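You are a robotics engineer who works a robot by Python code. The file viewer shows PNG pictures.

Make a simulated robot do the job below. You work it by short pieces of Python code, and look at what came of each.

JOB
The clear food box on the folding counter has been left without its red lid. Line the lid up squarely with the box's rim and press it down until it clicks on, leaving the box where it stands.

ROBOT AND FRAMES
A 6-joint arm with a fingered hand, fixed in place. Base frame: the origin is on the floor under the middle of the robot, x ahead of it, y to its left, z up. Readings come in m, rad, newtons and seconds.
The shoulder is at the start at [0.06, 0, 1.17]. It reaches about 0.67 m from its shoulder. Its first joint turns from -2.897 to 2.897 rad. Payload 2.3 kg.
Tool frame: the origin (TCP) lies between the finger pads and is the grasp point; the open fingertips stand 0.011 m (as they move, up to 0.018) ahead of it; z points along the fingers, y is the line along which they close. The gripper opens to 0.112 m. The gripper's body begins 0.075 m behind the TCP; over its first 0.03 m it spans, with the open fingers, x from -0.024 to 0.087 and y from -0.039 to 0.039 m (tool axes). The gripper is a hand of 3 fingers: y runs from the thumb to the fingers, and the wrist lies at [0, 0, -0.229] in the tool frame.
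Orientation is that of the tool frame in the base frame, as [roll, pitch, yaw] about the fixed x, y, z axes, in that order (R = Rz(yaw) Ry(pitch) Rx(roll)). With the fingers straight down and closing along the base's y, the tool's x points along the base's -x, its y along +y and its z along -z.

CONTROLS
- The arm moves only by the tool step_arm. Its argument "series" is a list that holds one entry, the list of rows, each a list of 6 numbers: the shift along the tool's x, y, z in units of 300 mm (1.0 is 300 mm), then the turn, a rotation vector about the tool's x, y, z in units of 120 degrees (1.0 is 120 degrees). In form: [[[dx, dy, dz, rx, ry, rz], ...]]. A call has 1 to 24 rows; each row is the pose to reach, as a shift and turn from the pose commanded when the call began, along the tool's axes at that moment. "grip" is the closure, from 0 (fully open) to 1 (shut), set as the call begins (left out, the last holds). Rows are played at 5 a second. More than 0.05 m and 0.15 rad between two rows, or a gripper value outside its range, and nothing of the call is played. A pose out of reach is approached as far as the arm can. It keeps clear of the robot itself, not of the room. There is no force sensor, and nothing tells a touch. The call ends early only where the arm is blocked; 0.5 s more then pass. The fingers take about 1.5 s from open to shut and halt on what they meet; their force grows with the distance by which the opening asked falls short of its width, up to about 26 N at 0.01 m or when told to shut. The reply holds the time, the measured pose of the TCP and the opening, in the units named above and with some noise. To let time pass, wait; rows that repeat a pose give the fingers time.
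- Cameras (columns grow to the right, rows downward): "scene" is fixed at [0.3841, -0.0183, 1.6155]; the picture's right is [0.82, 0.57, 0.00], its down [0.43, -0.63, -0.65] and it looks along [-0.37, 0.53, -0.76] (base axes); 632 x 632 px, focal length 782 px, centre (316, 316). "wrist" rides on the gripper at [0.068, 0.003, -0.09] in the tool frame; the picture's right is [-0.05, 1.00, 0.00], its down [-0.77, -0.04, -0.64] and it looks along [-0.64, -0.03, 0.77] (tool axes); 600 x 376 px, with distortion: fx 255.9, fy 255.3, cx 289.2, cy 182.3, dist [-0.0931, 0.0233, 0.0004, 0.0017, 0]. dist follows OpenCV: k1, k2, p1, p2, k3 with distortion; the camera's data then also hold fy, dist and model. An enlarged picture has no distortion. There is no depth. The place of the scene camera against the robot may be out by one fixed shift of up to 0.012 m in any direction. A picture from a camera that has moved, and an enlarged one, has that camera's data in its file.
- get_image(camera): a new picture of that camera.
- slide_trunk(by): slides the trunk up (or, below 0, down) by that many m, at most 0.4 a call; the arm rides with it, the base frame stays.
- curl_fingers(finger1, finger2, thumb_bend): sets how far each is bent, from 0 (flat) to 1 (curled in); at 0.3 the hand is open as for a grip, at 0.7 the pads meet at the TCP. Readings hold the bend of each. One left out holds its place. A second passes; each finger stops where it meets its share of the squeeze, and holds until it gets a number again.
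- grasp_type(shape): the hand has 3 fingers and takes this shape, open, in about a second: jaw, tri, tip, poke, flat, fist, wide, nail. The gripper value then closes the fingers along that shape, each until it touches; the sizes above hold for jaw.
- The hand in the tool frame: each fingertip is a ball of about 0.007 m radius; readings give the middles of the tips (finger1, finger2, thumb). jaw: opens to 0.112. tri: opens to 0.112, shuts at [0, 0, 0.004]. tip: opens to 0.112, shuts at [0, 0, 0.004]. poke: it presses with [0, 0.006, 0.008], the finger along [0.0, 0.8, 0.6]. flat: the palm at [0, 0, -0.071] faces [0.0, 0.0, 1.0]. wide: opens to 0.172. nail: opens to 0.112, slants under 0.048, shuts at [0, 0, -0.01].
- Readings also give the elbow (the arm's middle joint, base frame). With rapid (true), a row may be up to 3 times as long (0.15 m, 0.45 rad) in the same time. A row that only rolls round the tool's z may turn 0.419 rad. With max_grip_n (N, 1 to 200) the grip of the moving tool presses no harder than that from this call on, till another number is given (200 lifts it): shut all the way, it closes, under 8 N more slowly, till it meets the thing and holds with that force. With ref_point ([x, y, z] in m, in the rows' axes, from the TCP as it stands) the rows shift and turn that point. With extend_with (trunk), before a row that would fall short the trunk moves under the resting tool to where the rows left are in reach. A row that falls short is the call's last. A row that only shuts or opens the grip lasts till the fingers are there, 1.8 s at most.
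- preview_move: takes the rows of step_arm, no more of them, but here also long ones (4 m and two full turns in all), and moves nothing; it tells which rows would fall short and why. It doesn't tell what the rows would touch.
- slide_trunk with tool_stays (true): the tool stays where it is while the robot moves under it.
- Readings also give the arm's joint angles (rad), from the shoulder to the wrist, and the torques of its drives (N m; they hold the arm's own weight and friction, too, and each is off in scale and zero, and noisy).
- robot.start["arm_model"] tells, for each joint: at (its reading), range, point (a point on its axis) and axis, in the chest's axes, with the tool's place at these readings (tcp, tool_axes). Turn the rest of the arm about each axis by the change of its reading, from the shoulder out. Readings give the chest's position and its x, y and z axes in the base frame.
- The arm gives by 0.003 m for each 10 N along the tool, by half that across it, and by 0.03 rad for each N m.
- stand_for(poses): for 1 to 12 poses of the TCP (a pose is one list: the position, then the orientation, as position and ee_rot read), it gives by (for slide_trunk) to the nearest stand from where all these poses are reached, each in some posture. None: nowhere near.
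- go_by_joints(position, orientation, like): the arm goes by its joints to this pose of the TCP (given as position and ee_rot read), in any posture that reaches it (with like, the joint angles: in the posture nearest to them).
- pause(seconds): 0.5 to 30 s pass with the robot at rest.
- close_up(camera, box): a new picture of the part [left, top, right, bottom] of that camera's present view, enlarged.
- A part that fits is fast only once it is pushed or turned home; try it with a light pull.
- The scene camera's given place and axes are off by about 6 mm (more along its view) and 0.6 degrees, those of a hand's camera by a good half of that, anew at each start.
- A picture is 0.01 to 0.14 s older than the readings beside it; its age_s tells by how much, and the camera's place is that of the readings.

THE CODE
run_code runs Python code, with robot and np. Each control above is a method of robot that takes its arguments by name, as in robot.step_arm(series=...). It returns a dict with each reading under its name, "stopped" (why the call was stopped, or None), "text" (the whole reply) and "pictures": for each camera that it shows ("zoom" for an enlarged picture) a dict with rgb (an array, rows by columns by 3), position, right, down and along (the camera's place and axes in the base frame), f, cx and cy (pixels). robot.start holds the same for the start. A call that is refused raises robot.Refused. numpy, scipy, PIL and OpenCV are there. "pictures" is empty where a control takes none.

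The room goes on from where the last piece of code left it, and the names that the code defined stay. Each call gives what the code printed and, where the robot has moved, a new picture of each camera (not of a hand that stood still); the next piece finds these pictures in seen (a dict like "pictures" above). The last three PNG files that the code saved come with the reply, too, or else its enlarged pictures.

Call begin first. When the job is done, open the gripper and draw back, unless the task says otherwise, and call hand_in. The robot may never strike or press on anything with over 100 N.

Request:
begin()

```text
The code runs in /workdir/runs/start0.
clock: 0.0
position: [-0.0251, 0.2366, 1.197]
ee_rot: [-3.138, -0.001, 3.139]
opening: 0.1122
shape: jaw
bend: [0.3, 0.3, 0.3]
fingertips: [[0.0108, 0.0614, 0.0051], [-0.01, 0.0618, 0.0047], [0.0002, -0.0632, 0.0035]]
joint angles: [-1.913, 0.035, 0.0, 1.545, -0.607, 1.897, -0.265]
joint torques: [0.1, -4.18, -0.24, -2.89, 0.05, 0.03, 0.0]
elbow: [0.0492, 0.0371, 1.3988]
trunk travel left (down, up): [-0.525, 0.065]
chest position: [-0.0027, 0.0012, 1.1705]
chest axes: [[1.0, -0.0004, 0.0014], [0.0004, 1.0, -0.0018], [-0.0014, 0.0018, 1.0]]
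at 0 s; pictures: scene, wrist
```

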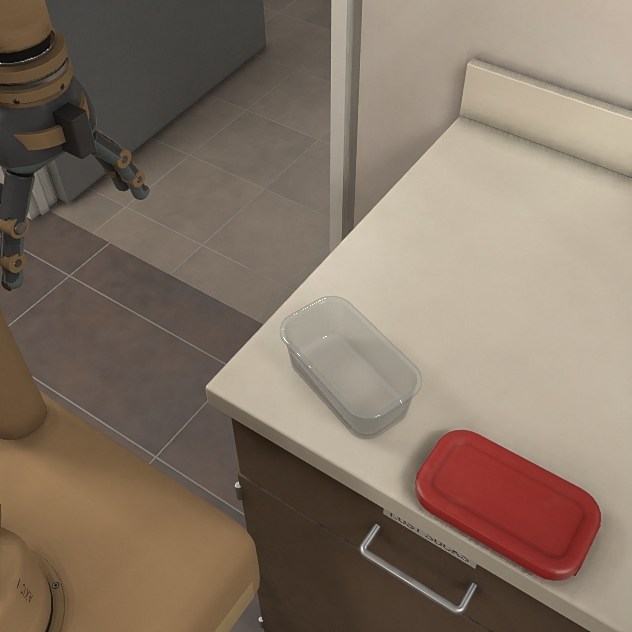

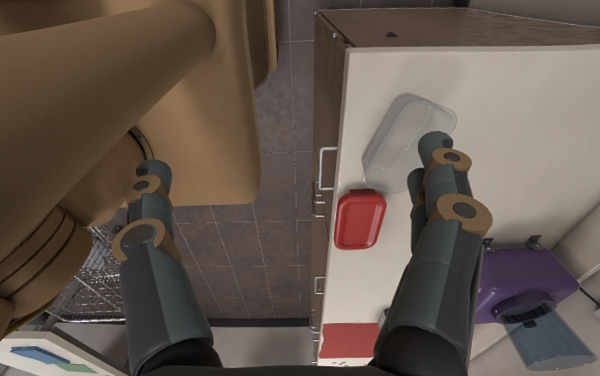

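```python
import numpy as np
from PIL import Image
st=robot.start
for k,v in st.items():
    if k not in('pictures',): print(k, v)
for c,p in st['pictures'].items():
    print(c,{k:v for k,v in p.items() if k!='rgb'})
r=robot.close_up(camera='scene',box=[260,280,440,460])
Image.fromarray(r['pictures']['zoom']['rgb']).save('a.png')
print({k:v for k,v in r['pictures']['zoom'].items() if k!='rgb'}, r['pictures']['zoom']['rgb'].shape)
zbox0=r['pictures']['zoom']
r=robot.close_up(camera='scene',box=[400,400,620,620])
Image.fromarray(r['pictures']['zoom']['rgb']).save('b.png')
zlid0=r['pictures']['zoom']
r=robot.close_up(camera='wrist',box=[300,80,480,260])
Image.fromarray(r['pictures']['zoom']['rgb']).save('c.png')
zw0=r['pictures']['zoom']
```

```text
stopped None
text clock: 0.0
position: [-0.0251, 0.2366, 1.197]
ee_rot: [-3.138, -0.001, 3.139]
opening: 0.1122
shape: jaw
bend: [0.3, 0.3, 0.3]
fingertips: [[0.0108, 0.0614, 0.0051], [-0.01, 0.0618, 0.0047], [0.0002, -0.0632, 0.0035]]
joint angles: [-1.913, 0.035, 0.0, 1.545, -0.607, 1.897, -0.265]
joint torques: [0.1, -4.18, -0.24, -2.89, 0.05, 0.03, 0.0]
elbow: [0.0492, 0.0371, 1.3988]
trunk travel left (down, up): [-0.525, 0.065]
chest position: [-0.0027, 0.0012, 1.1705]
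chest axes: [[1.0, -0.0004, 0.0014], [0.0004, 1.0, -0.0018], [-0.0014, 0.0018, 1.0]]
clock 0.0
position [-0.0251, 0.2366, 1.197]
ee_rot [-3.138, -0.001, 3.139]
opening 0.1122
shape jaw
bend [0.3, 0.3, 0.3]
fingertips [[0.0108, 0.0614, 0.0051], [-0.01, 0.0618, 0.0047], [0.0002, -0.0632, 0.0035]]
joint angles [-1.913, 0.035, 0.0, 1.545, -0.607, 1.897, -0.265]
joint torques [0.1, -4.18, -0.24, -2.89, 0.05, 0.03, 0.0]
elbow [0.0492, 0.0371, 1.3988]
trunk travel left (down, up) [-0.525, 0.065]
chest position [-0.0027, 0.0012, 1.1705]
chest axes [[1.0, -0.0004, 0.0014], [0.0004, 1.0, -0.0018], [-0.0014, 0.0018, 1.0]]
arm_model {'at': [-1.91358, 0.03421, 0.0, 1.54531, -0.6079, 1.89682, -0.26477], 'range': [[-2.86234, 2.86234], [-1.46608, 2.05949], [0.0, 0.0], [0.03491, 2.56563], [-2.86234, 2.86234], [-2.86234, 2.86234], [-3.00197, 3.00197]], 'point': [[0.0615, -0.0019, -0.1412], [0.0617, -0.0021, 0.0], [0.061, 0.0, 0.0686], [0.0493, 0.0331, 0.2277], [0.0265, 0.0969, 0.2573], [-0.0217, 0.2322, 0.2564], [-0.0219, 0.2324, 0.1864]], 'axis': [[-0.0014, 0.0018, -1.0], [-0.9419, -0.336, 0.0007], [0.0, 0.0, 0.0], [-0.9419, -0.336, 0.0007], [-0.336, 0.9418, -0.0065], [-0.8368, 0.2291, -0.4974], [-0.0026, 0.0028, -1.0]], 'slides': [False, False, False, False, False, False, False], 'tcp': [-0.0223, 0.2328, 0.0276], 'tool_axes': [[-1.0, 0.0014, 0.0026], [0.0014, 1.0, 0.0027], [-0.0026, 0.0028, -1.0]]}
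scene {'position': array([ 0.3841, -0.0183,  1.6155]), 'right': array([0.8227, 0.5685, 0.    ]), 'down': array([ 0.4334, -0.6272, -0.6471]), 'along': array([-0.3679,  0.5324, -0.7624]), 'f': 781.9, 'cx': 316.0, 'cy': 316.0, 'age_s': 0.104}
wrist {'position': array([-0.0936,  0.2396,  1.2871]), 'right': array([ 0.0472,  0.9989, -0.002 ]), 'down': array([ 0.7704, -0.0352,  0.6366]), 'along': array([ 0.6358, -0.0316, -0.7712]), 'f': 255.9, 'cx': 289.2, 'cy': 182.3, 'fy': 255.3, 'dist': array([-0.0931,  0.0233,  0.0004,  0.0017,  0.    ]), 'model': 'radial', 'age_s': 0.042}
{'position': array([ 0.3841, -0.0183,  1.6155]), 'right': array([0.8227, 0.5685, 0.    ]), 'down': array([ 0.4334, -0.6272, -0.6471]), 'along': array([-0.3679,  0.5324, -0.7624]), 'f': 2745.2, 'cx': 196.6, 'cy': 126.4, 'age_s': 0.104} (632, 632, 3)
at 0 s; pictures: a.png, b.png, c.png
```

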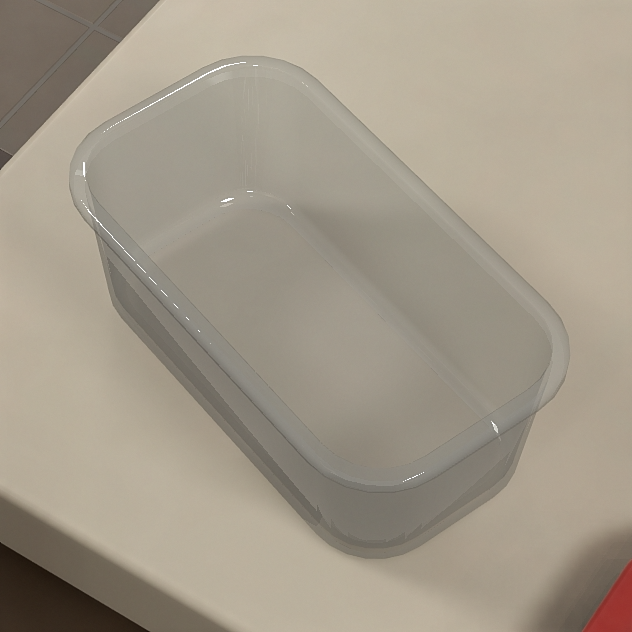

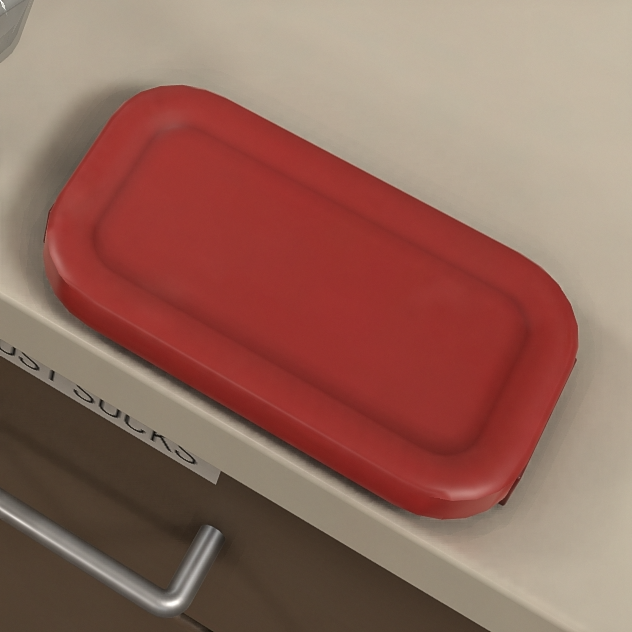

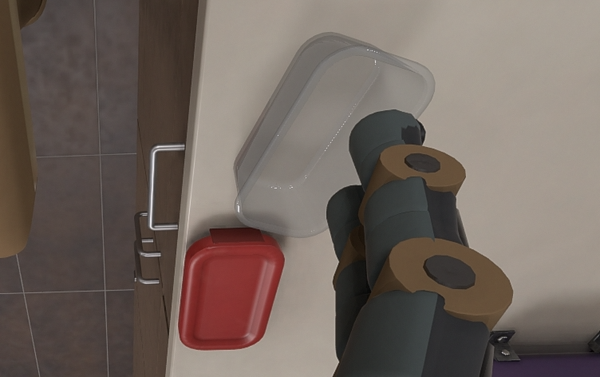

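```python
import cv2
from scipy.spatial.transform import Rotation as Rot
def ray(p,u,v):
    if 'dist' in p and p.get('dist') is not None:
        K=np.array([[p['f'],0,p['cx']],[0,p.get('fy',p['f']),p['cy']],[0,0,1]])
        x,y=cv2.undistortPointsIter(np.array([[[u,v]]],float),K,np.array(p['dist']),None,None,(3,100,1e-9))[0,0]
    else:
        x=(u-p['cx'])/p['f'];y=(v-p['cy'])/p.get('fy',p['f'])
    d=np.array(p['along'])+x*np.array(p['right'])+y*np.array(p['down'])
    return np.array(p['position']),d/np.linalg.norm(d)
def onz(p,u,v,z):
    o,d=ray(p,u,v);return o+d*(z-o[2])/d[2]
def tri(obs):
    A=np.zeros((3,3));b=np.zeros(3)
    for p,u,v in obs:
        o,d=ray(p,u,v);M=np.eye(3)-np.outer(d,d);A+=M;b+=M@o
    X=np.linalg.solve(A,b)
    res=[np.linalg.norm(np.cross(X-ray(p,u,v)[0],ray(p,u,v)[1])) for p,u,v in obs]
    return X,res
def proj(p,X):
    X=np.atleast_2d(X)-np.array(p['position'])
    x=X@np.array(p['right']);y=X@np.array(p['down']);z=X@np.array(p['along'])
    x=x/z;y=y/z
    if p.get('dist') is not None:
        k1,k2,p1,p2,k3=p['dist'];r2=x*x+y*y;f=1+k1*r2+k2*r2*r2+k3*r2**3
        x,y=x*f+2*p1*x*y+p2*(r2+2*x*x),y*f+p1*(r2+2*y*y)+2*p2*x*y
    return np.c_[p['cx']+p['f']*x,p['cy']+p.get('fy',p['f'])*y]
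S0=st['pictures']['scene'];W0=st['pictures']['wrist']
print(tri([(S0,207,388),(W0,348,48)]))
print(tri([(S0,510,503),(W0,360,220)]))
print(tri([(S0,364,549),(W0,321,149)]))
print({k:v for k,v in zw0.items() if k!='rgb'})
```

```text
(array([-0.00913954,  0.32541067,  0.88769933]), [np.float64(0.0062140406439053384), np.float64(0.006214040643905339)])
(array([0.33713584, 0.37983137, 0.90821881]), [np.float64(0.004865634917728392), np.float64(0.004865634917728379)])
(array([0.22084859, 0.30170989, 0.7953178 ]), [np.float64(0.006468101416836112), np.float64(0.0064681014168361224)])
{'position': array([-0.0936,  0.2396,  1.2871]), 'right': array([ 0.0472,  0.9989, -0.002 ]), 'down': array([ 0.7704, -0.0352,  0.6366]), 'along': array([ 0.6358, -0.0316, -0.7712]), 'f': 504.7, 'cx': 90.0, 'cy': 214.5, 'age_s': 0.042}
at 0 s; pictures: none, as the robot has not moved
```

```python
for nm,p,pts,z in [('lid',zlid0,[(165,85),(45,250),(440,500),(578,330),(250,112),(510,252),(110,305),(380,470)],0.905),('box rim',zbox0,[(250,57),(70,180),(375,492),(570,350),(320,90),(540,293),(100,235),(320,465)],0.95),('box bottom',zbox0,[(113,305),(330,535),(375,557),(505,492)],0.89)]:
    print(nm)
    for u,v in pts: print(np.round(onz(p,u,v,z),4))
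print(onz(S0,207,388,.89),onz(S0,600,615,.89),onz(S0,460,117,.89))
for yaw in [np.pi,np.pi-0.4,0]:
    print(robot.stand_for(poses=[[0.33,0.37,0.9,np.pi,0,yaw],[0.33,0.37,1.05,np.pi,0,yaw],[0.13,0.40,0.95,np.pi,0,yaw],[0.13,0.40,1.1,np.pi,0,yaw]]))
```

```text
lid
[0.2546 0.4331 0.905 ]
[0.2519 0.3493 0.905 ]
[0.4021 0.3441 0.905 ]
[0.4166 0.4264 0.905 ]
[0.2856 0.4405 0.905 ]
[0.386  0.4411 0.905 ]
[0.2807 0.3438 0.905 ]
[0.3818 0.3424 0.905 ]
box rim
[0.0604 0.4806 0.95  ]
[0.0429 0.4058 0.95  ]
[0.1828 0.3627 0.95  ]
[0.2039 0.4378 0.95  ]
[0.0869 0.4816 0.95  ]
[0.186  0.4511 0.95  ]
[0.0634 0.3935 0.95  ]
[0.1649 0.3615 0.95  ]
box bottom
[0.0552 0.4094 0.89  ]
[0.1616 0.376  0.89  ]
[0.1771 0.3772 0.89  ]
[0.1979 0.4201 0.89  ]
[-0.00661587  0.33068165  0.89      ] [0.45353709 0.34022623 0.89      ] [-0.01243747  0.94876966  0.89      ]
{'stopped': None, 'text': 'by: None', 'by': None, 'pictures': {}}
{'stopped': None, 'text': 'by: None', 'by': None, 'pictures': {}}
{'stopped': None, 'text': 'by: None', 'by': None, 'pictures': {}}
at 0 s; pictures: scene, wrist
```

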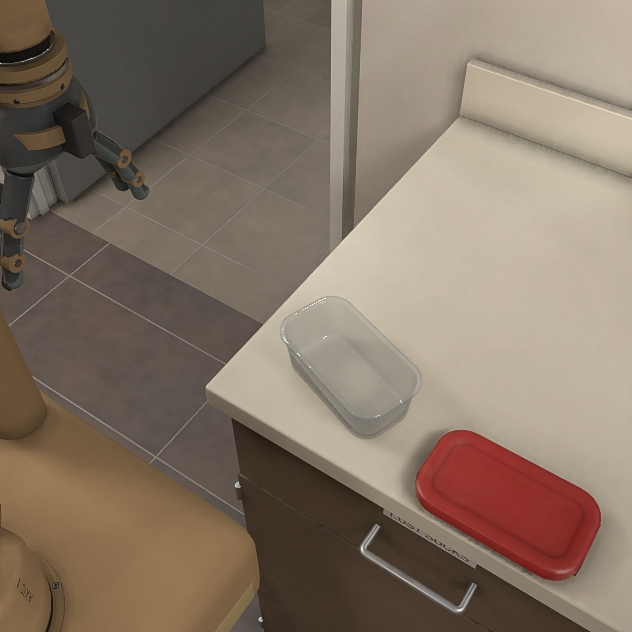

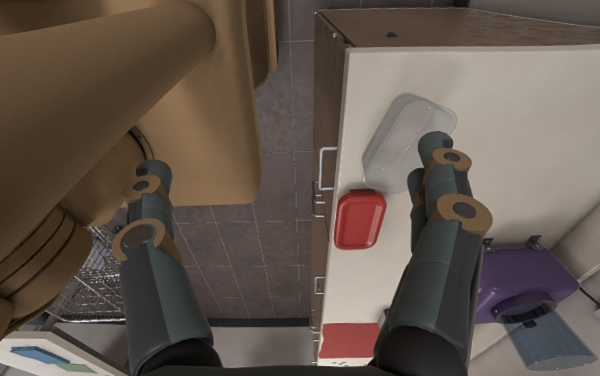

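```python
def Rm(e): return Rot.from_euler('xyz',e).as_matrix()
def eul(R): return Rot.from_matrix(R).as_euler('xyz')
cmd={'p':np.array(st['position'],float),'R':Rm(st['ee_rot'])}
last={'r':st}
def show(r,keys=('clock','position','ee_rot','opening','bend','fingertips','joint angles','joint torques','chest position','stopped')):
    for k in keys:
        if k in r: print(k,r[k],end='; ')
    print()
def rows_to(p,R,step=0.03,ang=0.1,p0=None,R0=None):
    p0=cmd['p'] if p0 is None else p0; R0=cmd['R'] if R0 is None else R0
    d=R0.T@(np.array(p)-p0); rv=Rot.from_matrix(R0.T@R).as_rotvec()
    n=max(1,int(np.ceil(max(np.linalg.norm(d)/step,np.linalg.norm(rv)/ang)-1e-9)))
    return [list(np.r_[d*i/n/0.3,rv*i/n/np.radians(120)]) for i in range(1,n+1)]
def move(p,R=None,step=0.03,ang=0.1,hold=0,verbose=True,**kw):
    p=np.array(p,float);R=cmd['R'] if R is None else R
    while True:
        rows=rows_to(p,R,step,ang)
        done=len(rows)+hold<=24
        rows=rows+[rows[-1]]*hold if done else rows[:min(24,len(rows))]
        r=robot.step_arm(series=[[[float(x) for x in w] for w in rows]],**kw)
        w=np.array(rows[-1])
        cmd['p']=cmd['p']+cmd['R']@w[:3]*0.3;cmd['R']=cmd['R']@Rot.from_rotvec(w[3:]*np.radians(120)).as_matrix()
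        last['r']=r
        if r['stopped']:
            print('STOPPED',r['text']);sync(r);break
        if done:break
    if verbose: show(r); print('  err mm',np.round((np.array(r['position'])-cmd['p'])*1e3,1),'rot',np.round(Rot.from_matrix(Rm(r['ee_rot'])@cmd['R'].T).as_rotvec(),3))
    return r
def sync(r):
    cmd['p']=np.array(r['position'],float);cmd['R']=Rm(r['ee_rot'])
def prev(p,R,**k):
    rows=rows_to(p,R,0.1,0.3,**k)
    return robot.preview_move(series=[[[float(x) for x in w] for w in rows]])['text']
Rdown=Rm([np.pi,0,np.pi])
print(prev([0.13,0.37,1.09],Rdown))
r=move([0.13,0.37,1.10],Rdown)
print(r['text'])
print(r['pictures'].keys())
```

```text
every row is in reach
fingertips at the last pose, as now bent (base frame): [[0.12, 0.432, 1.086], [0.14, 0.432, 1.086], [0.131, 0.307, 1.086]]
clock 2.2; position [0.1305, 0.3708, 1.0994]; ee_rot [-3.137, -0.001, 3.139]; opening 0.1122; bend [0.3, 0.3, 0.3]; fingertips [[0.0108, 0.0614, 0.0051], [-0.01, 0.0618, 0.0047], [0.0002, -0.0632, 0.0035]]; joint angles [-1.379, 0.642, 0.0, 1.098, -0.51, 1.682, -0.7]; joint torques [0.57, -7.5, -0.25, -3.26, 0.06, 0.09, 0.01]; chest position [-0.0012, 0.0031, 1.1706]; stopped None; 
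  err mm [ 0.5  0.8 -0.6] rot [-0.005  0.001 -0.003]
clock: 2.2
position: [0.1305, 0.3708, 1.0994]
ee_rot: [-3.137, -0.001, 3.139]
opening: 0.1122
shape: jaw
bend: [0.3, 0.3, 0.3]
fingertips: [[0.0108, 0.0614, 0.0051], [-0.01, 0.0618, 0.0047], [0.0002, -0.0632, 0.0035]]
joint angles: [-1.379, 0.642, 0.0, 1.098, -0.51, 1.682, -0.7]
joint torques: [0.57, -7.5, -0.25, -3.26, 0.06, 0.09, 0.01]
elbow: [0.0896, 0.1581, 1.333]
joints allow a turn about the tool's z of: [3.665, -2.269]
trunk travel left (down, up): [-0.525, 0.065]
chest position: [-0.0012, 0.0031, 1.1706]
chest axes: [[1.0, 0.0, 0.0012], [0.0, 1.0, -0.0023], [-0.0012, 0.0023, 1.0]]
dict_keys([])
at 2 s; pictures: scene, wrist
```

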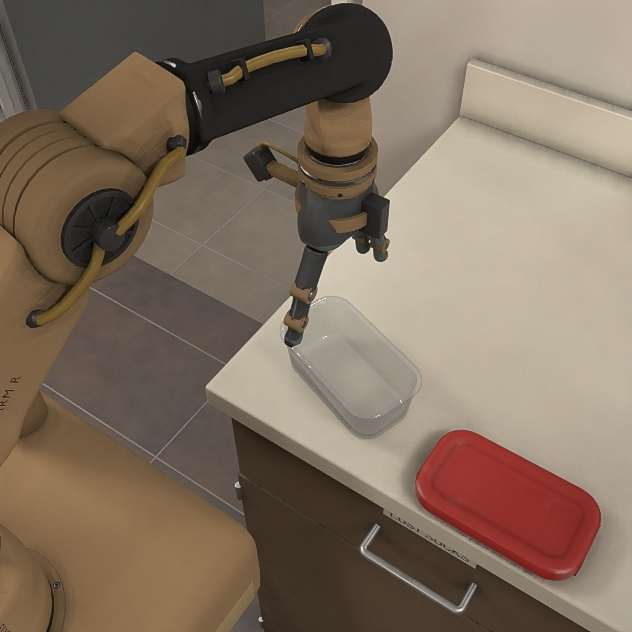

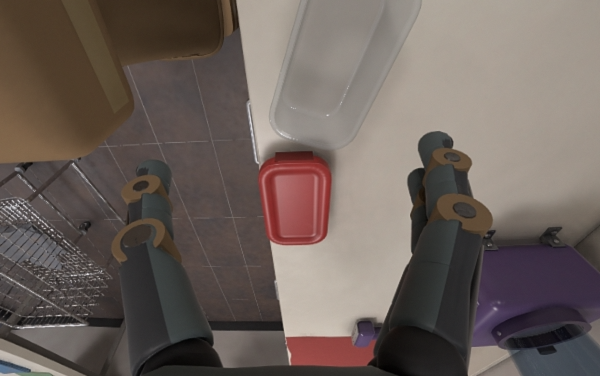

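```python
views={}
def snap(name,box=None,cam='wrist',save=None):
    if box is None:
        r=robot.get_image(camera=cam);p=r['pictures'][cam]
    else:
        r=robot.close_up(camera=cam,box=box);p=r['pictures']['zoom']
    p=dict(p);p['tcp']=r.get('position');p['rot']=r.get('ee_rot');p['cam']=cam
    views[name]=p
    if save: Image.fromarray(p['rgb']).save(save)
    return p
snap('w1')
p=snap('w1lid',[215,140,375,255],save='a.png');print({k:v for k,v in p.items() if k!='rgb'},p['rgb'].shape)
p=snap('w1tab',[245,130,345,193],save='b.png')
p=snap('w1box',[210,0,450,155],save='c.png')
```

```text
{'position': array([0.0622, 0.3736, 1.1891]), 'right': array([ 0.0484,  0.9988, -0.0026]), 'down': array([ 0.7709, -0.0357,  0.6359]), 'along': array([ 0.635 , -0.0328, -0.7718]), 'f': 824.2, 'cx': 281.1, 'cy': 138.1, 'age_s': 0.044, 'tcp': None, 'rot': None, 'cam': 'wrist'} (377, 600, 3)
at 2 s; pictures: a.png, b.png, c.png
```

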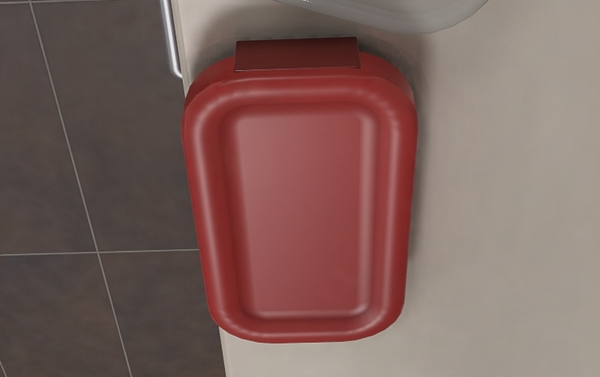

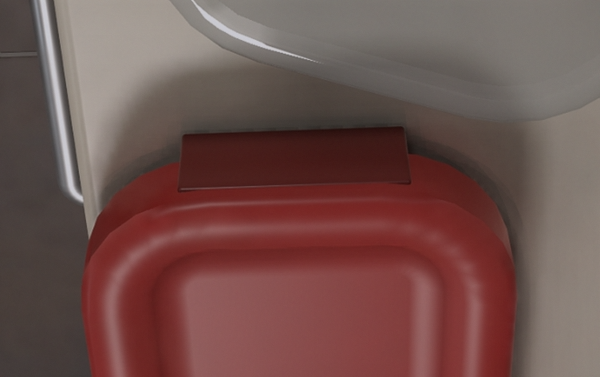

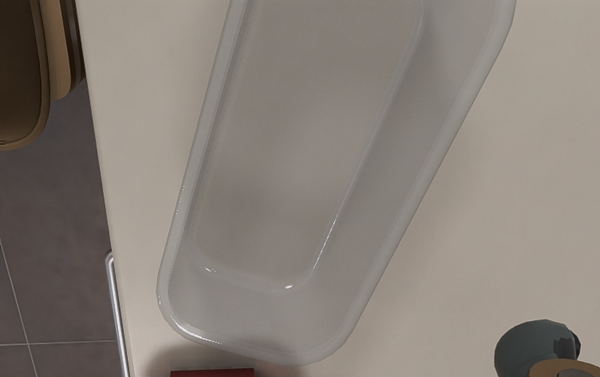

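```python
r=move([0.06,0.40,1.06],Rdown)
snap('w2',save='a.png');snap('w2z',[190,20,410,200],save='b.png')
r=move([0.21,0.37,1.02],Rdown)
snap('w3');snap('w3z',[200,70,400,230],save='c.png')
```

```text
clock 4.0; position [0.0614, 0.4008, 1.061]; ee_rot [-3.138, 0.001, 3.139]; opening 0.1122; bend [0.3, 0.3, 0.3]; fingertips [[0.0108, 0.0614, 0.0051], [-0.01, 0.0618, 0.0047], [0.0002, -0.0632, 0.0035]]; joint angles [-1.566, 0.792, 0.0, 1.009, -0.475, 1.599, -0.48]; joint torques [0.13, -7.62, -0.3, -3.35, -0.03, 0.08, -0.03]; chest position [-0.0012, 0.0032, 1.1706]; stopped None; 
  err mm [1.4 0.8 1. ] rot [-0.004 -0.001 -0.003]
clock 5.7; position [0.2119, 0.3699, 1.0201]; ee_rot [3.139, 0.002, 3.139]; opening 0.1122; bend [0.3, 0.3, 0.3]; fingertips [[0.0108, 0.0614, 0.0051], [-0.01, 0.0618, 0.0047], [0.0002, -0.0632, 0.0035]]; joint angles [-1.176, 0.834, 0.0, 1.126, -0.394, 1.393, -0.791]; joint torques [0.21, -8.48, -0.23, -2.71, 0.06, 0.03, 0.02]; chest position [-0.0009, 0.0033, 1.1706]; stopped None; 
  err mm [ 1.9 -0.1  0.1] rot [ 0.003 -0.002 -0.003]
at 6 s; pictures: scene, wrist, a.png, b.png, c.png
```

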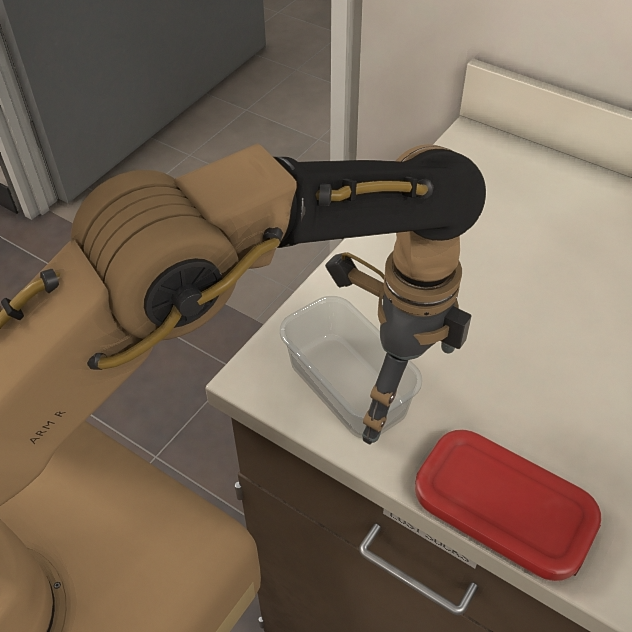

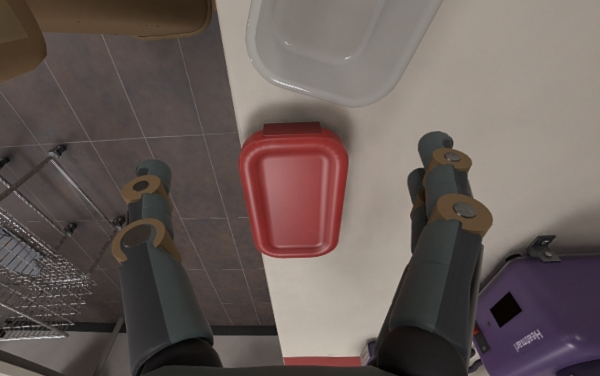

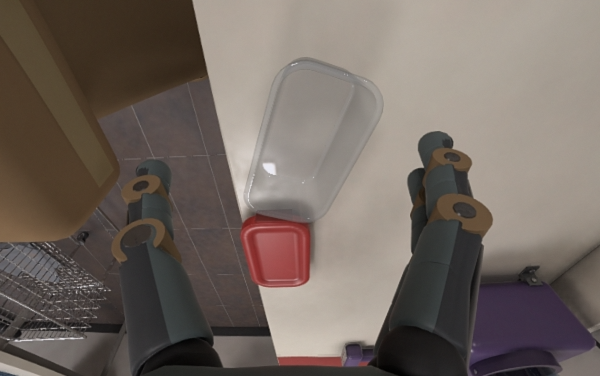

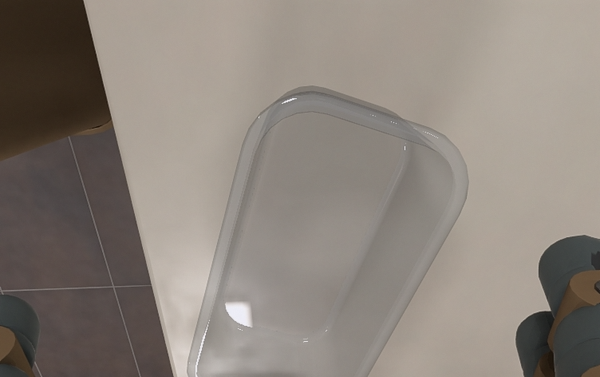

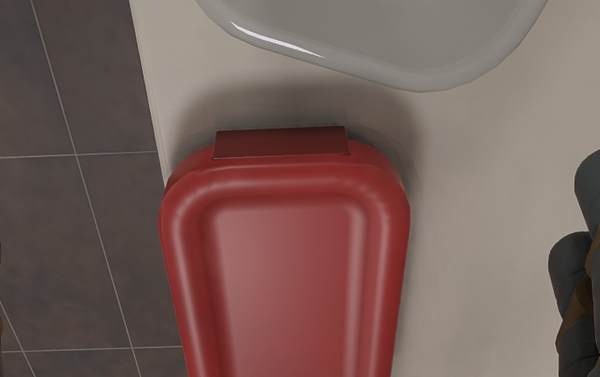

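```python
Rside=Rm([np.pi,0,-np.pi/2])
print(Rside)
r=move([0.25,0.28,1.04],Rdown)
print(prev([0.30,0.27,1.02],Rside))
r=move([0.31,0.27,1.02],Rside,ang=0.14)
snap('w4',save='a.png')
r=move([0.32,0.235,0.91],Rside)
snap('w5',save='b.png')
```

```text
[[ 2.22044605e-16 -1.00000000e+00 -1.22464680e-16]
 [-1.00000000e+00 -2.22044605e-16 -2.46519033e-32]
 [ 0.00000000e+00  1.22464680e-16 -1.00000000e+00]]
clock 6.9; position [0.251, 0.2806, 1.0403]; ee_rot [3.136, 0.002, 3.139]; opening 0.1122; bend [0.3, 0.3, 0.3]; fingertips [[0.0108, 0.0614, 0.0051], [-0.01, 0.0618, 0.0047], [0.0002, -0.0632, 0.0035]]; joint angles [-0.965, 0.522, 0.0, 1.593, -0.325, 1.196, -0.934]; joint torques [-0.26, -6.42, -0.34, -2.92, 0.0, 0.05, 0.03]; chest position [-0.0011, 0.0016, 1.1697]; stopped None; 
  err mm [1.  0.6 0.3] rot [ 0.006 -0.002 -0.003]
every row is in reach
fingertips at the last pose, as now bent (base frame): [[0.239, 0.26, 1.015], [0.239, 0.28, 1.015], [0.364, 0.27, 1.016]]
clock 9.8; position [0.311, 0.271, 1.02]; ee_rot [3.141, 0.0, -1.565]; opening 0.1122; bend [0.3, 0.3, 0.3]; fingertips [[0.0108, 0.0614, 0.0051], [-0.01, 0.0618, 0.0047], [0.0002, -0.0632, 0.0035]]; joint angles [-0.815, 0.691, 0.0, 1.395, -0.339, 1.241, -2.676]; joint torques [-0.04, -7.95, -0.27, -2.43, 0.03, -0.02, 0.03]; chest position [-0.001, 0.0019, 1.1697]; stopped None; 
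  err mm [1. 1. 0.] rot [-0.     0.001  0.006]
clock 11.0; position [0.3192, 0.2357, 0.9094]; ee_rot [3.139, 0.001, -1.571]; opening 0.1122; bend [0.3, 0.3, 0.3]; fingertips [[0.0108, 0.0614, 0.0051], [-0.01, 0.0618, 0.0047], [0.0002, -0.0632, 0.0035]]; joint angles [-0.73, 0.902, 0.0, 1.59, -0.188, 0.754, -2.616]; joint torques [0.59, -7.5, -0.26, -2.41, -0.04, 0.08, 0.01]; chest position [-0.0008, 0.0018, 1.1697]; stopped None; 
  err mm [-0.8  0.7 -0.6] rot [ 0.001  0.003 -0.   ]
at 11 s; pictures: scene, wrist, a.png, b.png
```

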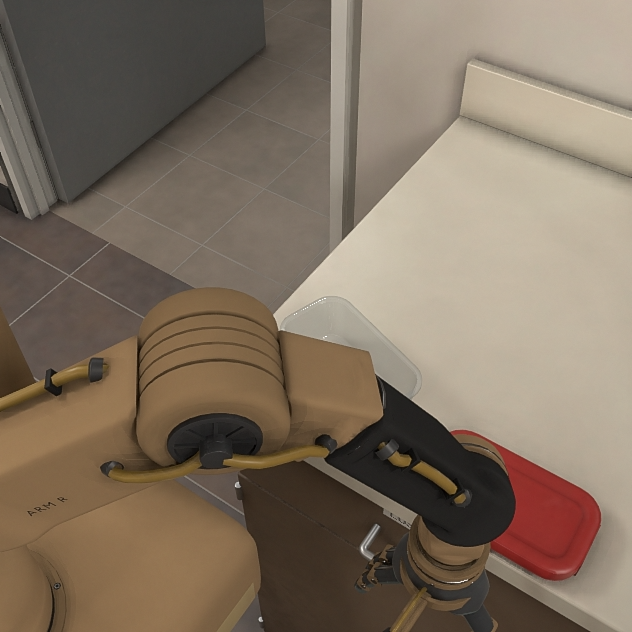

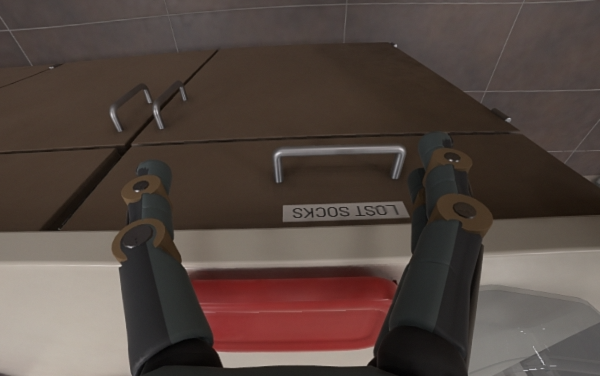

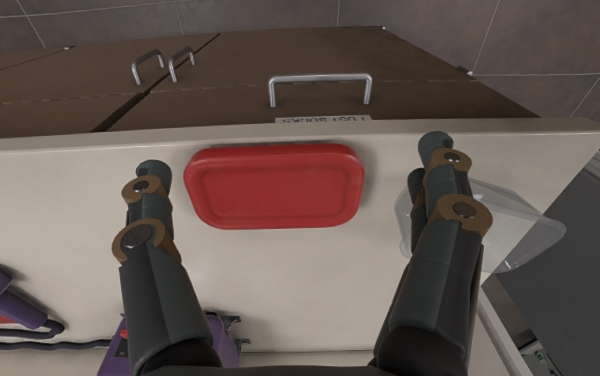

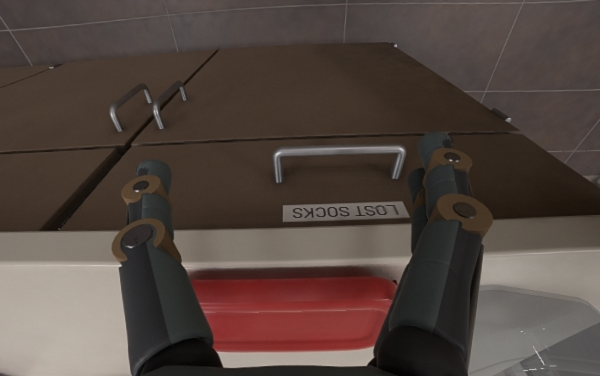

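```python
snap('w5z',[180,235,420,365],save='a.png')
r=move([0.325,0.27,0.975],Rside)
snap('w6');snap('w6z',[160,150,420,300],save='b.png')
r=move([0.325,0.27,1.03],Rside,verbose=False)
r=move([0.125,0.30,1.05],Rside)
snap('w7');snap('w7z',[160,140,420,320],save='c.png')
```

```text
clock 12.1; position [0.3257, 0.2691, 0.9754]; ee_rot [3.141, -0.001, -1.571]; opening 0.1122; bend [0.3, 0.3, 0.3]; fingertips [[0.0108, 0.0614, 0.0051], [-0.01, 0.0618, 0.0047], [0.0002, -0.0632, 0.0035]]; joint angles [-0.787, 0.822, 0.0, 1.372, -0.297, 1.108, -2.658]; joint torques [0.74, -7.42, -0.23, -2.28, 0.08, -0.01, -0.05]; chest position [-0.0009, 0.0019, 1.1697]; stopped None; 
  err mm [ 0.7 -0.9  0.4] rot [-0.001  0.001 -0.   ]
clock 14.9; position [0.1258, 0.3005, 1.05]; ee_rot [-3.14, 0.004, -1.57]; opening 0.1122; bend [0.3, 0.3, 0.3]; fingertips [[0.0108, 0.0614, 0.0051], [-0.01, 0.0618, 0.0047], [0.0002, -0.0632, 0.0035]]; joint angles [-1.351, 0.375, 0.0, 1.784, -0.312, 1.147, -2.105]; joint torques [0.53, -5.36, -0.26, -2.97, 0.09, 0.09, -0.04]; chest position [-0.0014, 0.0019, 1.1697]; stopped None; 
  err mm [0.8 0.5 0. ] rot [ 0.004 -0.002  0.001]
at 15 s; pictures: scene, wrist, a.png, b.png, c.png
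```

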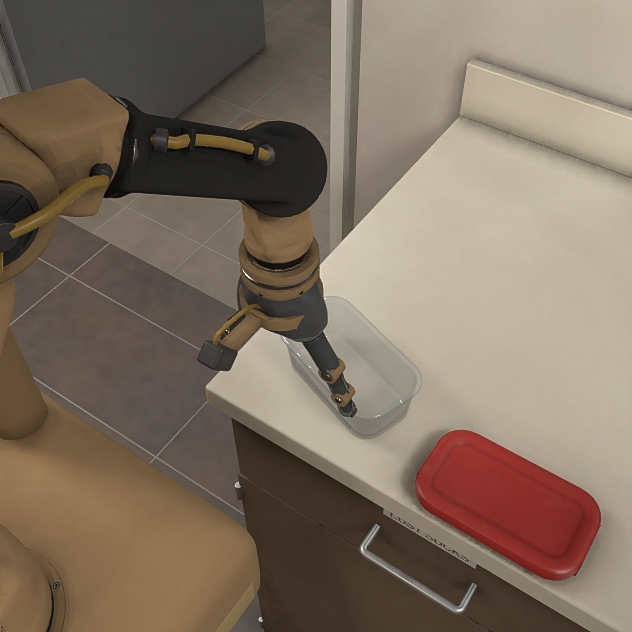

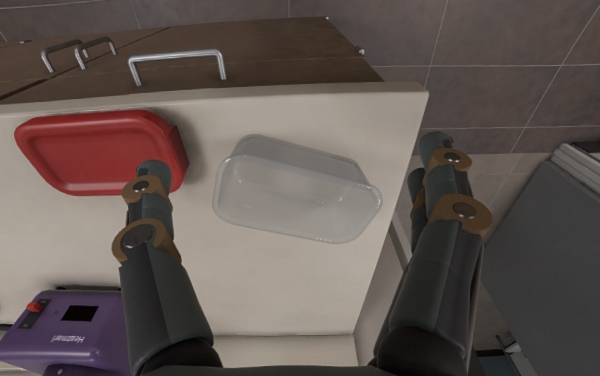

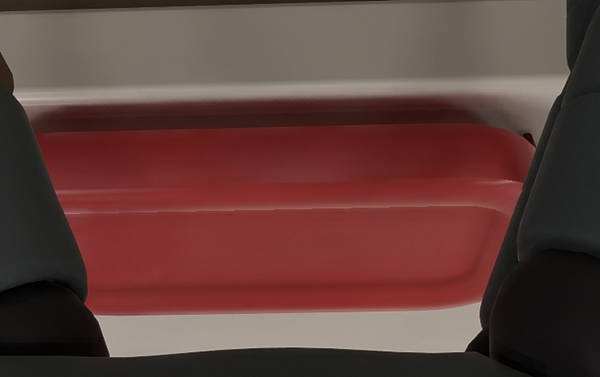

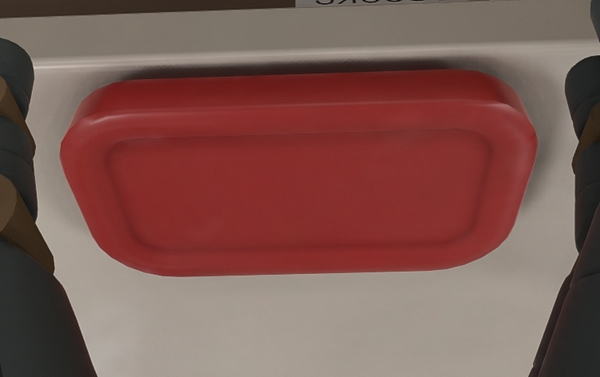

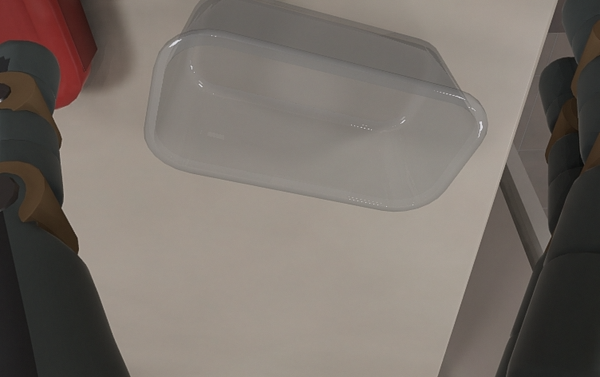

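```python
snap('w7box',[195,115,405,250],save='a.png')
snap('w7tab',[110,95,230,200],save='b.png')
r=move([0.125,0.39,1.06],Rside)
snap('w8');snap('w8box',[170,40,420,200],save='c.png')
```

```text
clock 16.1; position [0.1261, 0.3899, 1.0607]; ee_rot [3.141, -0.001, -1.57]; opening 0.1122; bend [0.3, 0.3, 0.3]; fingertips [[0.0108, 0.0614, 0.0051], [-0.01, 0.0618, 0.0047], [0.0002, -0.0632, 0.0035]]; joint angles [-1.401, 0.768, 0.0, 1.058, -0.463, 1.569, -2.206]; joint torques [0.42, -8.02, -0.25, -3.09, 0.03, 0.09, 0.02]; chest position [-0.0016, 0.0039, 1.1698]; stopped None; 
  err mm [ 1.1 -0.1  0.7] rot [-0.001  0.001  0.001]
at 16 s; pictures: scene, wrist, a.png, b.png, c.png
```

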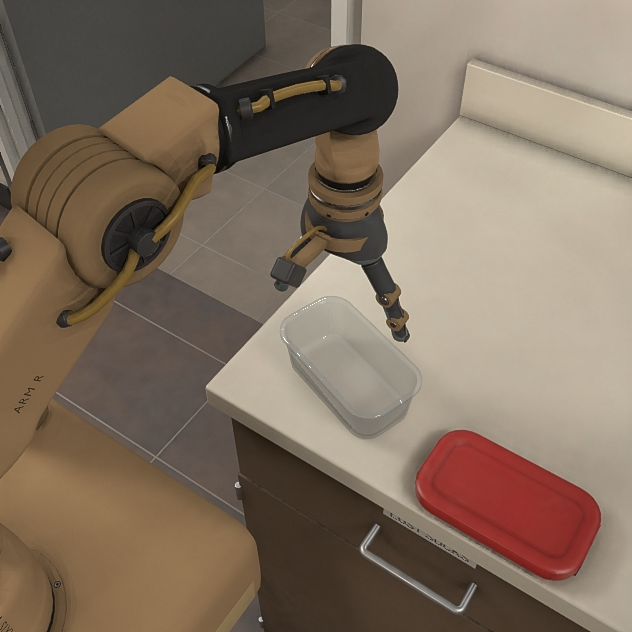

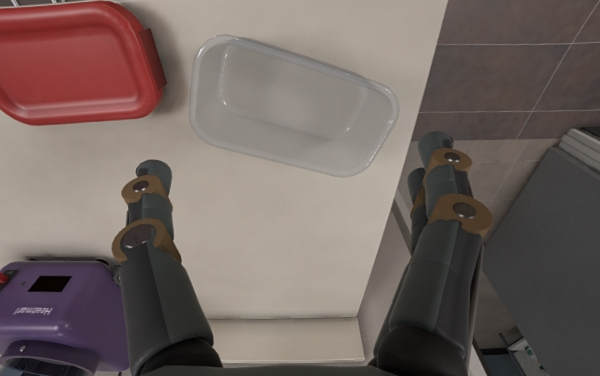

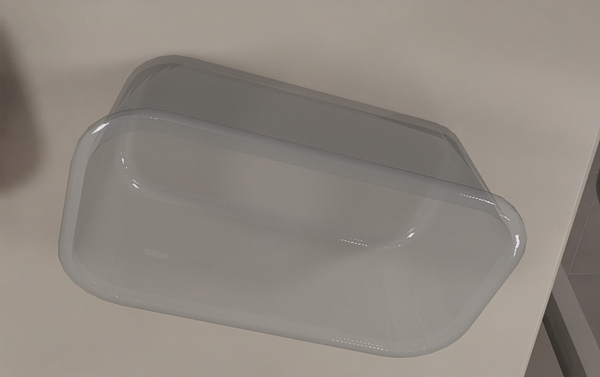

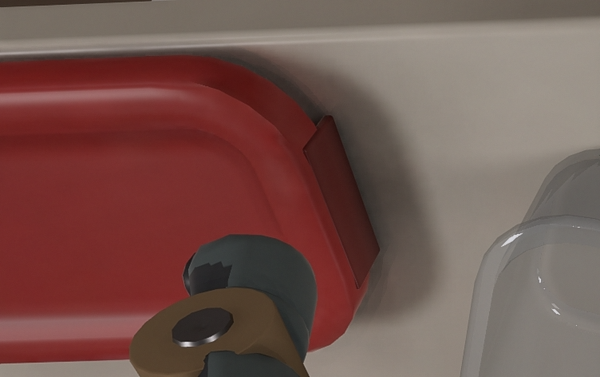

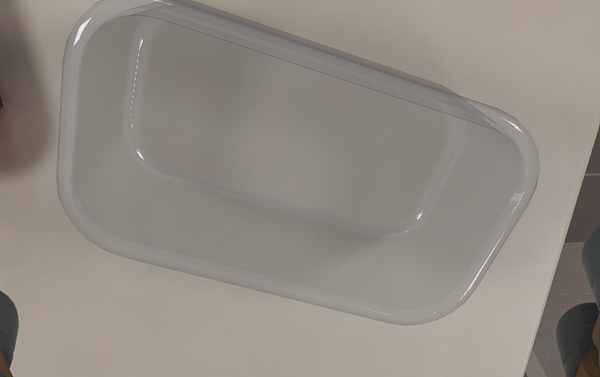

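```python
V=views
snap('w8lid',[0,0,200,130],save='a.png')
snap('w8box2',[175,20,415,190],save='b.png')
tabobs={'tn':[('w1tab',178,191),('w3z',213,158),('w7tab',303,150)],
'tf':[('w1tab',409,183),('w3z',350,154),('w7tab',359,289)],
'bn':[('w1tab',183,134),('w3z',217,131),('w7tab',331,115)],
'bf':[('w1tab',403,127),('w3z',345,126),('w7tab',380,252)]}
for k,o in tabobs.items():
    X,res=tri([(V[n],u,v) for n,u,v in o]);print(k,np.round(X,4),np.round(res,4))
def redmask(p):
    a=p['rgb'].astype(float)
    return (a[...,0]-0.5*(a[...,1]+a[...,2]))/(a.sum(-1)/3+10)
ims=[]
for n in ['w1lid','w3z','w6z','w5z','w4','w7']:
    m=redmask(V[n]);ims.append(cv2.resize(np.clip(m*255,0,255).astype(np.uint8),(600,377)))
Image.fromarray(np.vstack([np.hstack(ims[:2]),np.hstack(ims[2:4]),np.hstack(ims[4:])])).save('c.png')
```

```text
tn [0.246  0.3451 0.9238] [0.0003 0.0003 0.0002]
tf [0.2461 0.3942 0.9241] [0.0002 0.0007 0.0006]
bn [0.2458 0.3451 0.9024] [0.0005 0.0006 0.0002]
bf [0.2455 0.3944 0.9036] [0.0002 0.0005 0.0003]
at 16 s; pictures: a.png, b.png, c.png
```

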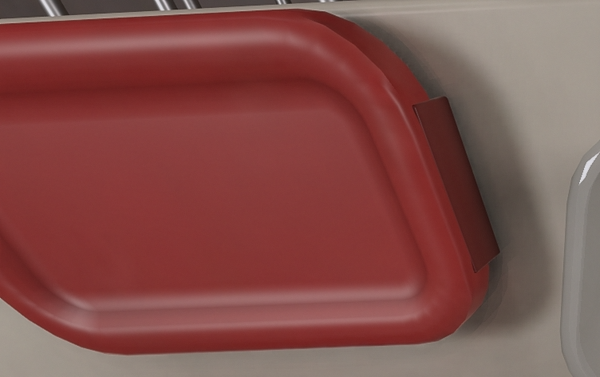

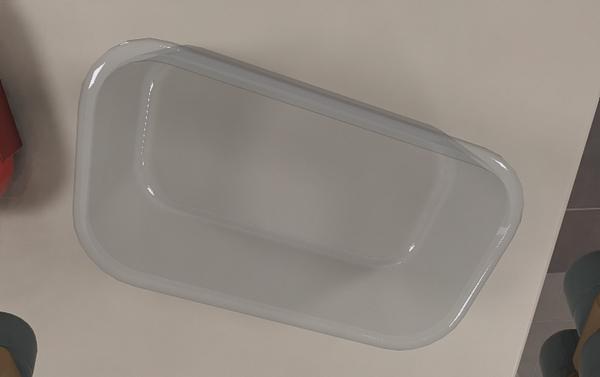

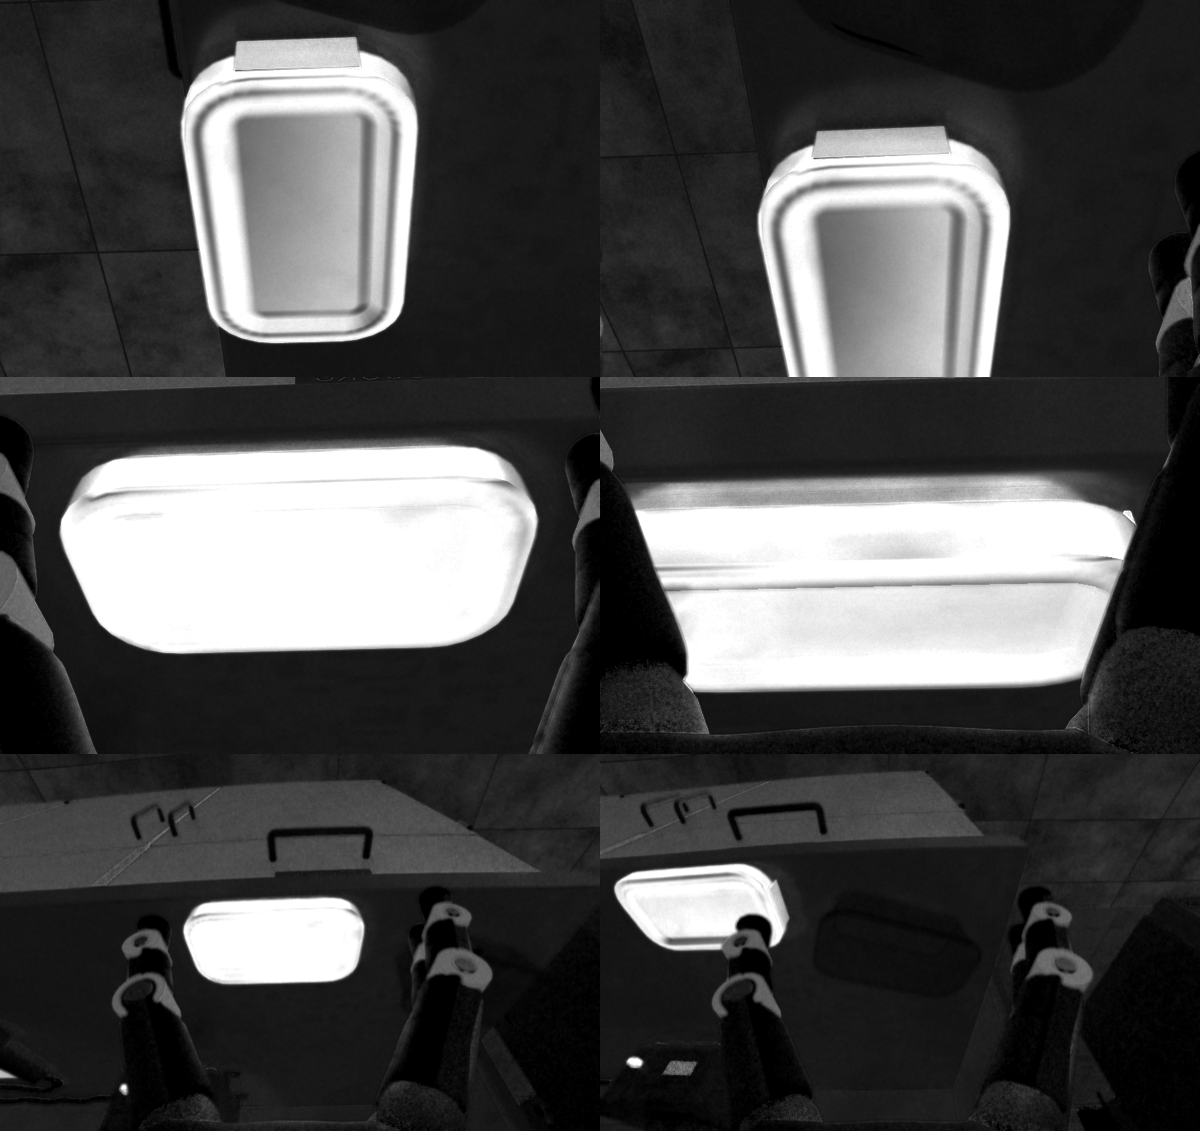

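```python
V['s_box']=dict(zbox0,cam='scene');V['s_lid']=dict(zlid0,cam='scene')
def chroma(p):
    a=cv2.GaussianBlur(p['rgb'].astype(np.float32),(0,0),1.0)
    return (a[...,0]-a[...,2])/(a.sum(-1)/3+5)
ims=[]
for n in ['s_box','w1box','w2z','w3z','w7box','w8box2']:
    m=chroma(V[n]);print(n,np.percentile(m,[5,25,50,75,95]).round(3))
    ims.append(cv2.resize(np.clip(m*255/0.25,0,255).astype(np.uint8),(600,377)))
Image.fromarray(np.vstack([np.hstack(ims[:2]),np.hstack(ims[2:4]),np.hstack(ims[4:])])).save('c.png')
```

```text
s_box [0.109 0.132 0.159 0.169 0.229]
w1box [0.072 0.095 0.116 0.128 0.332]
w2z [0.052 0.092 0.119 0.129 0.539]
w3z [0.079 0.129 0.149 0.405 1.027]
w7box [0.064 0.082 0.11  0.123 0.141]
w8box2 [0.054 0.085 0.11  0.125 0.173]
at 16 s; pictures: c.png
```

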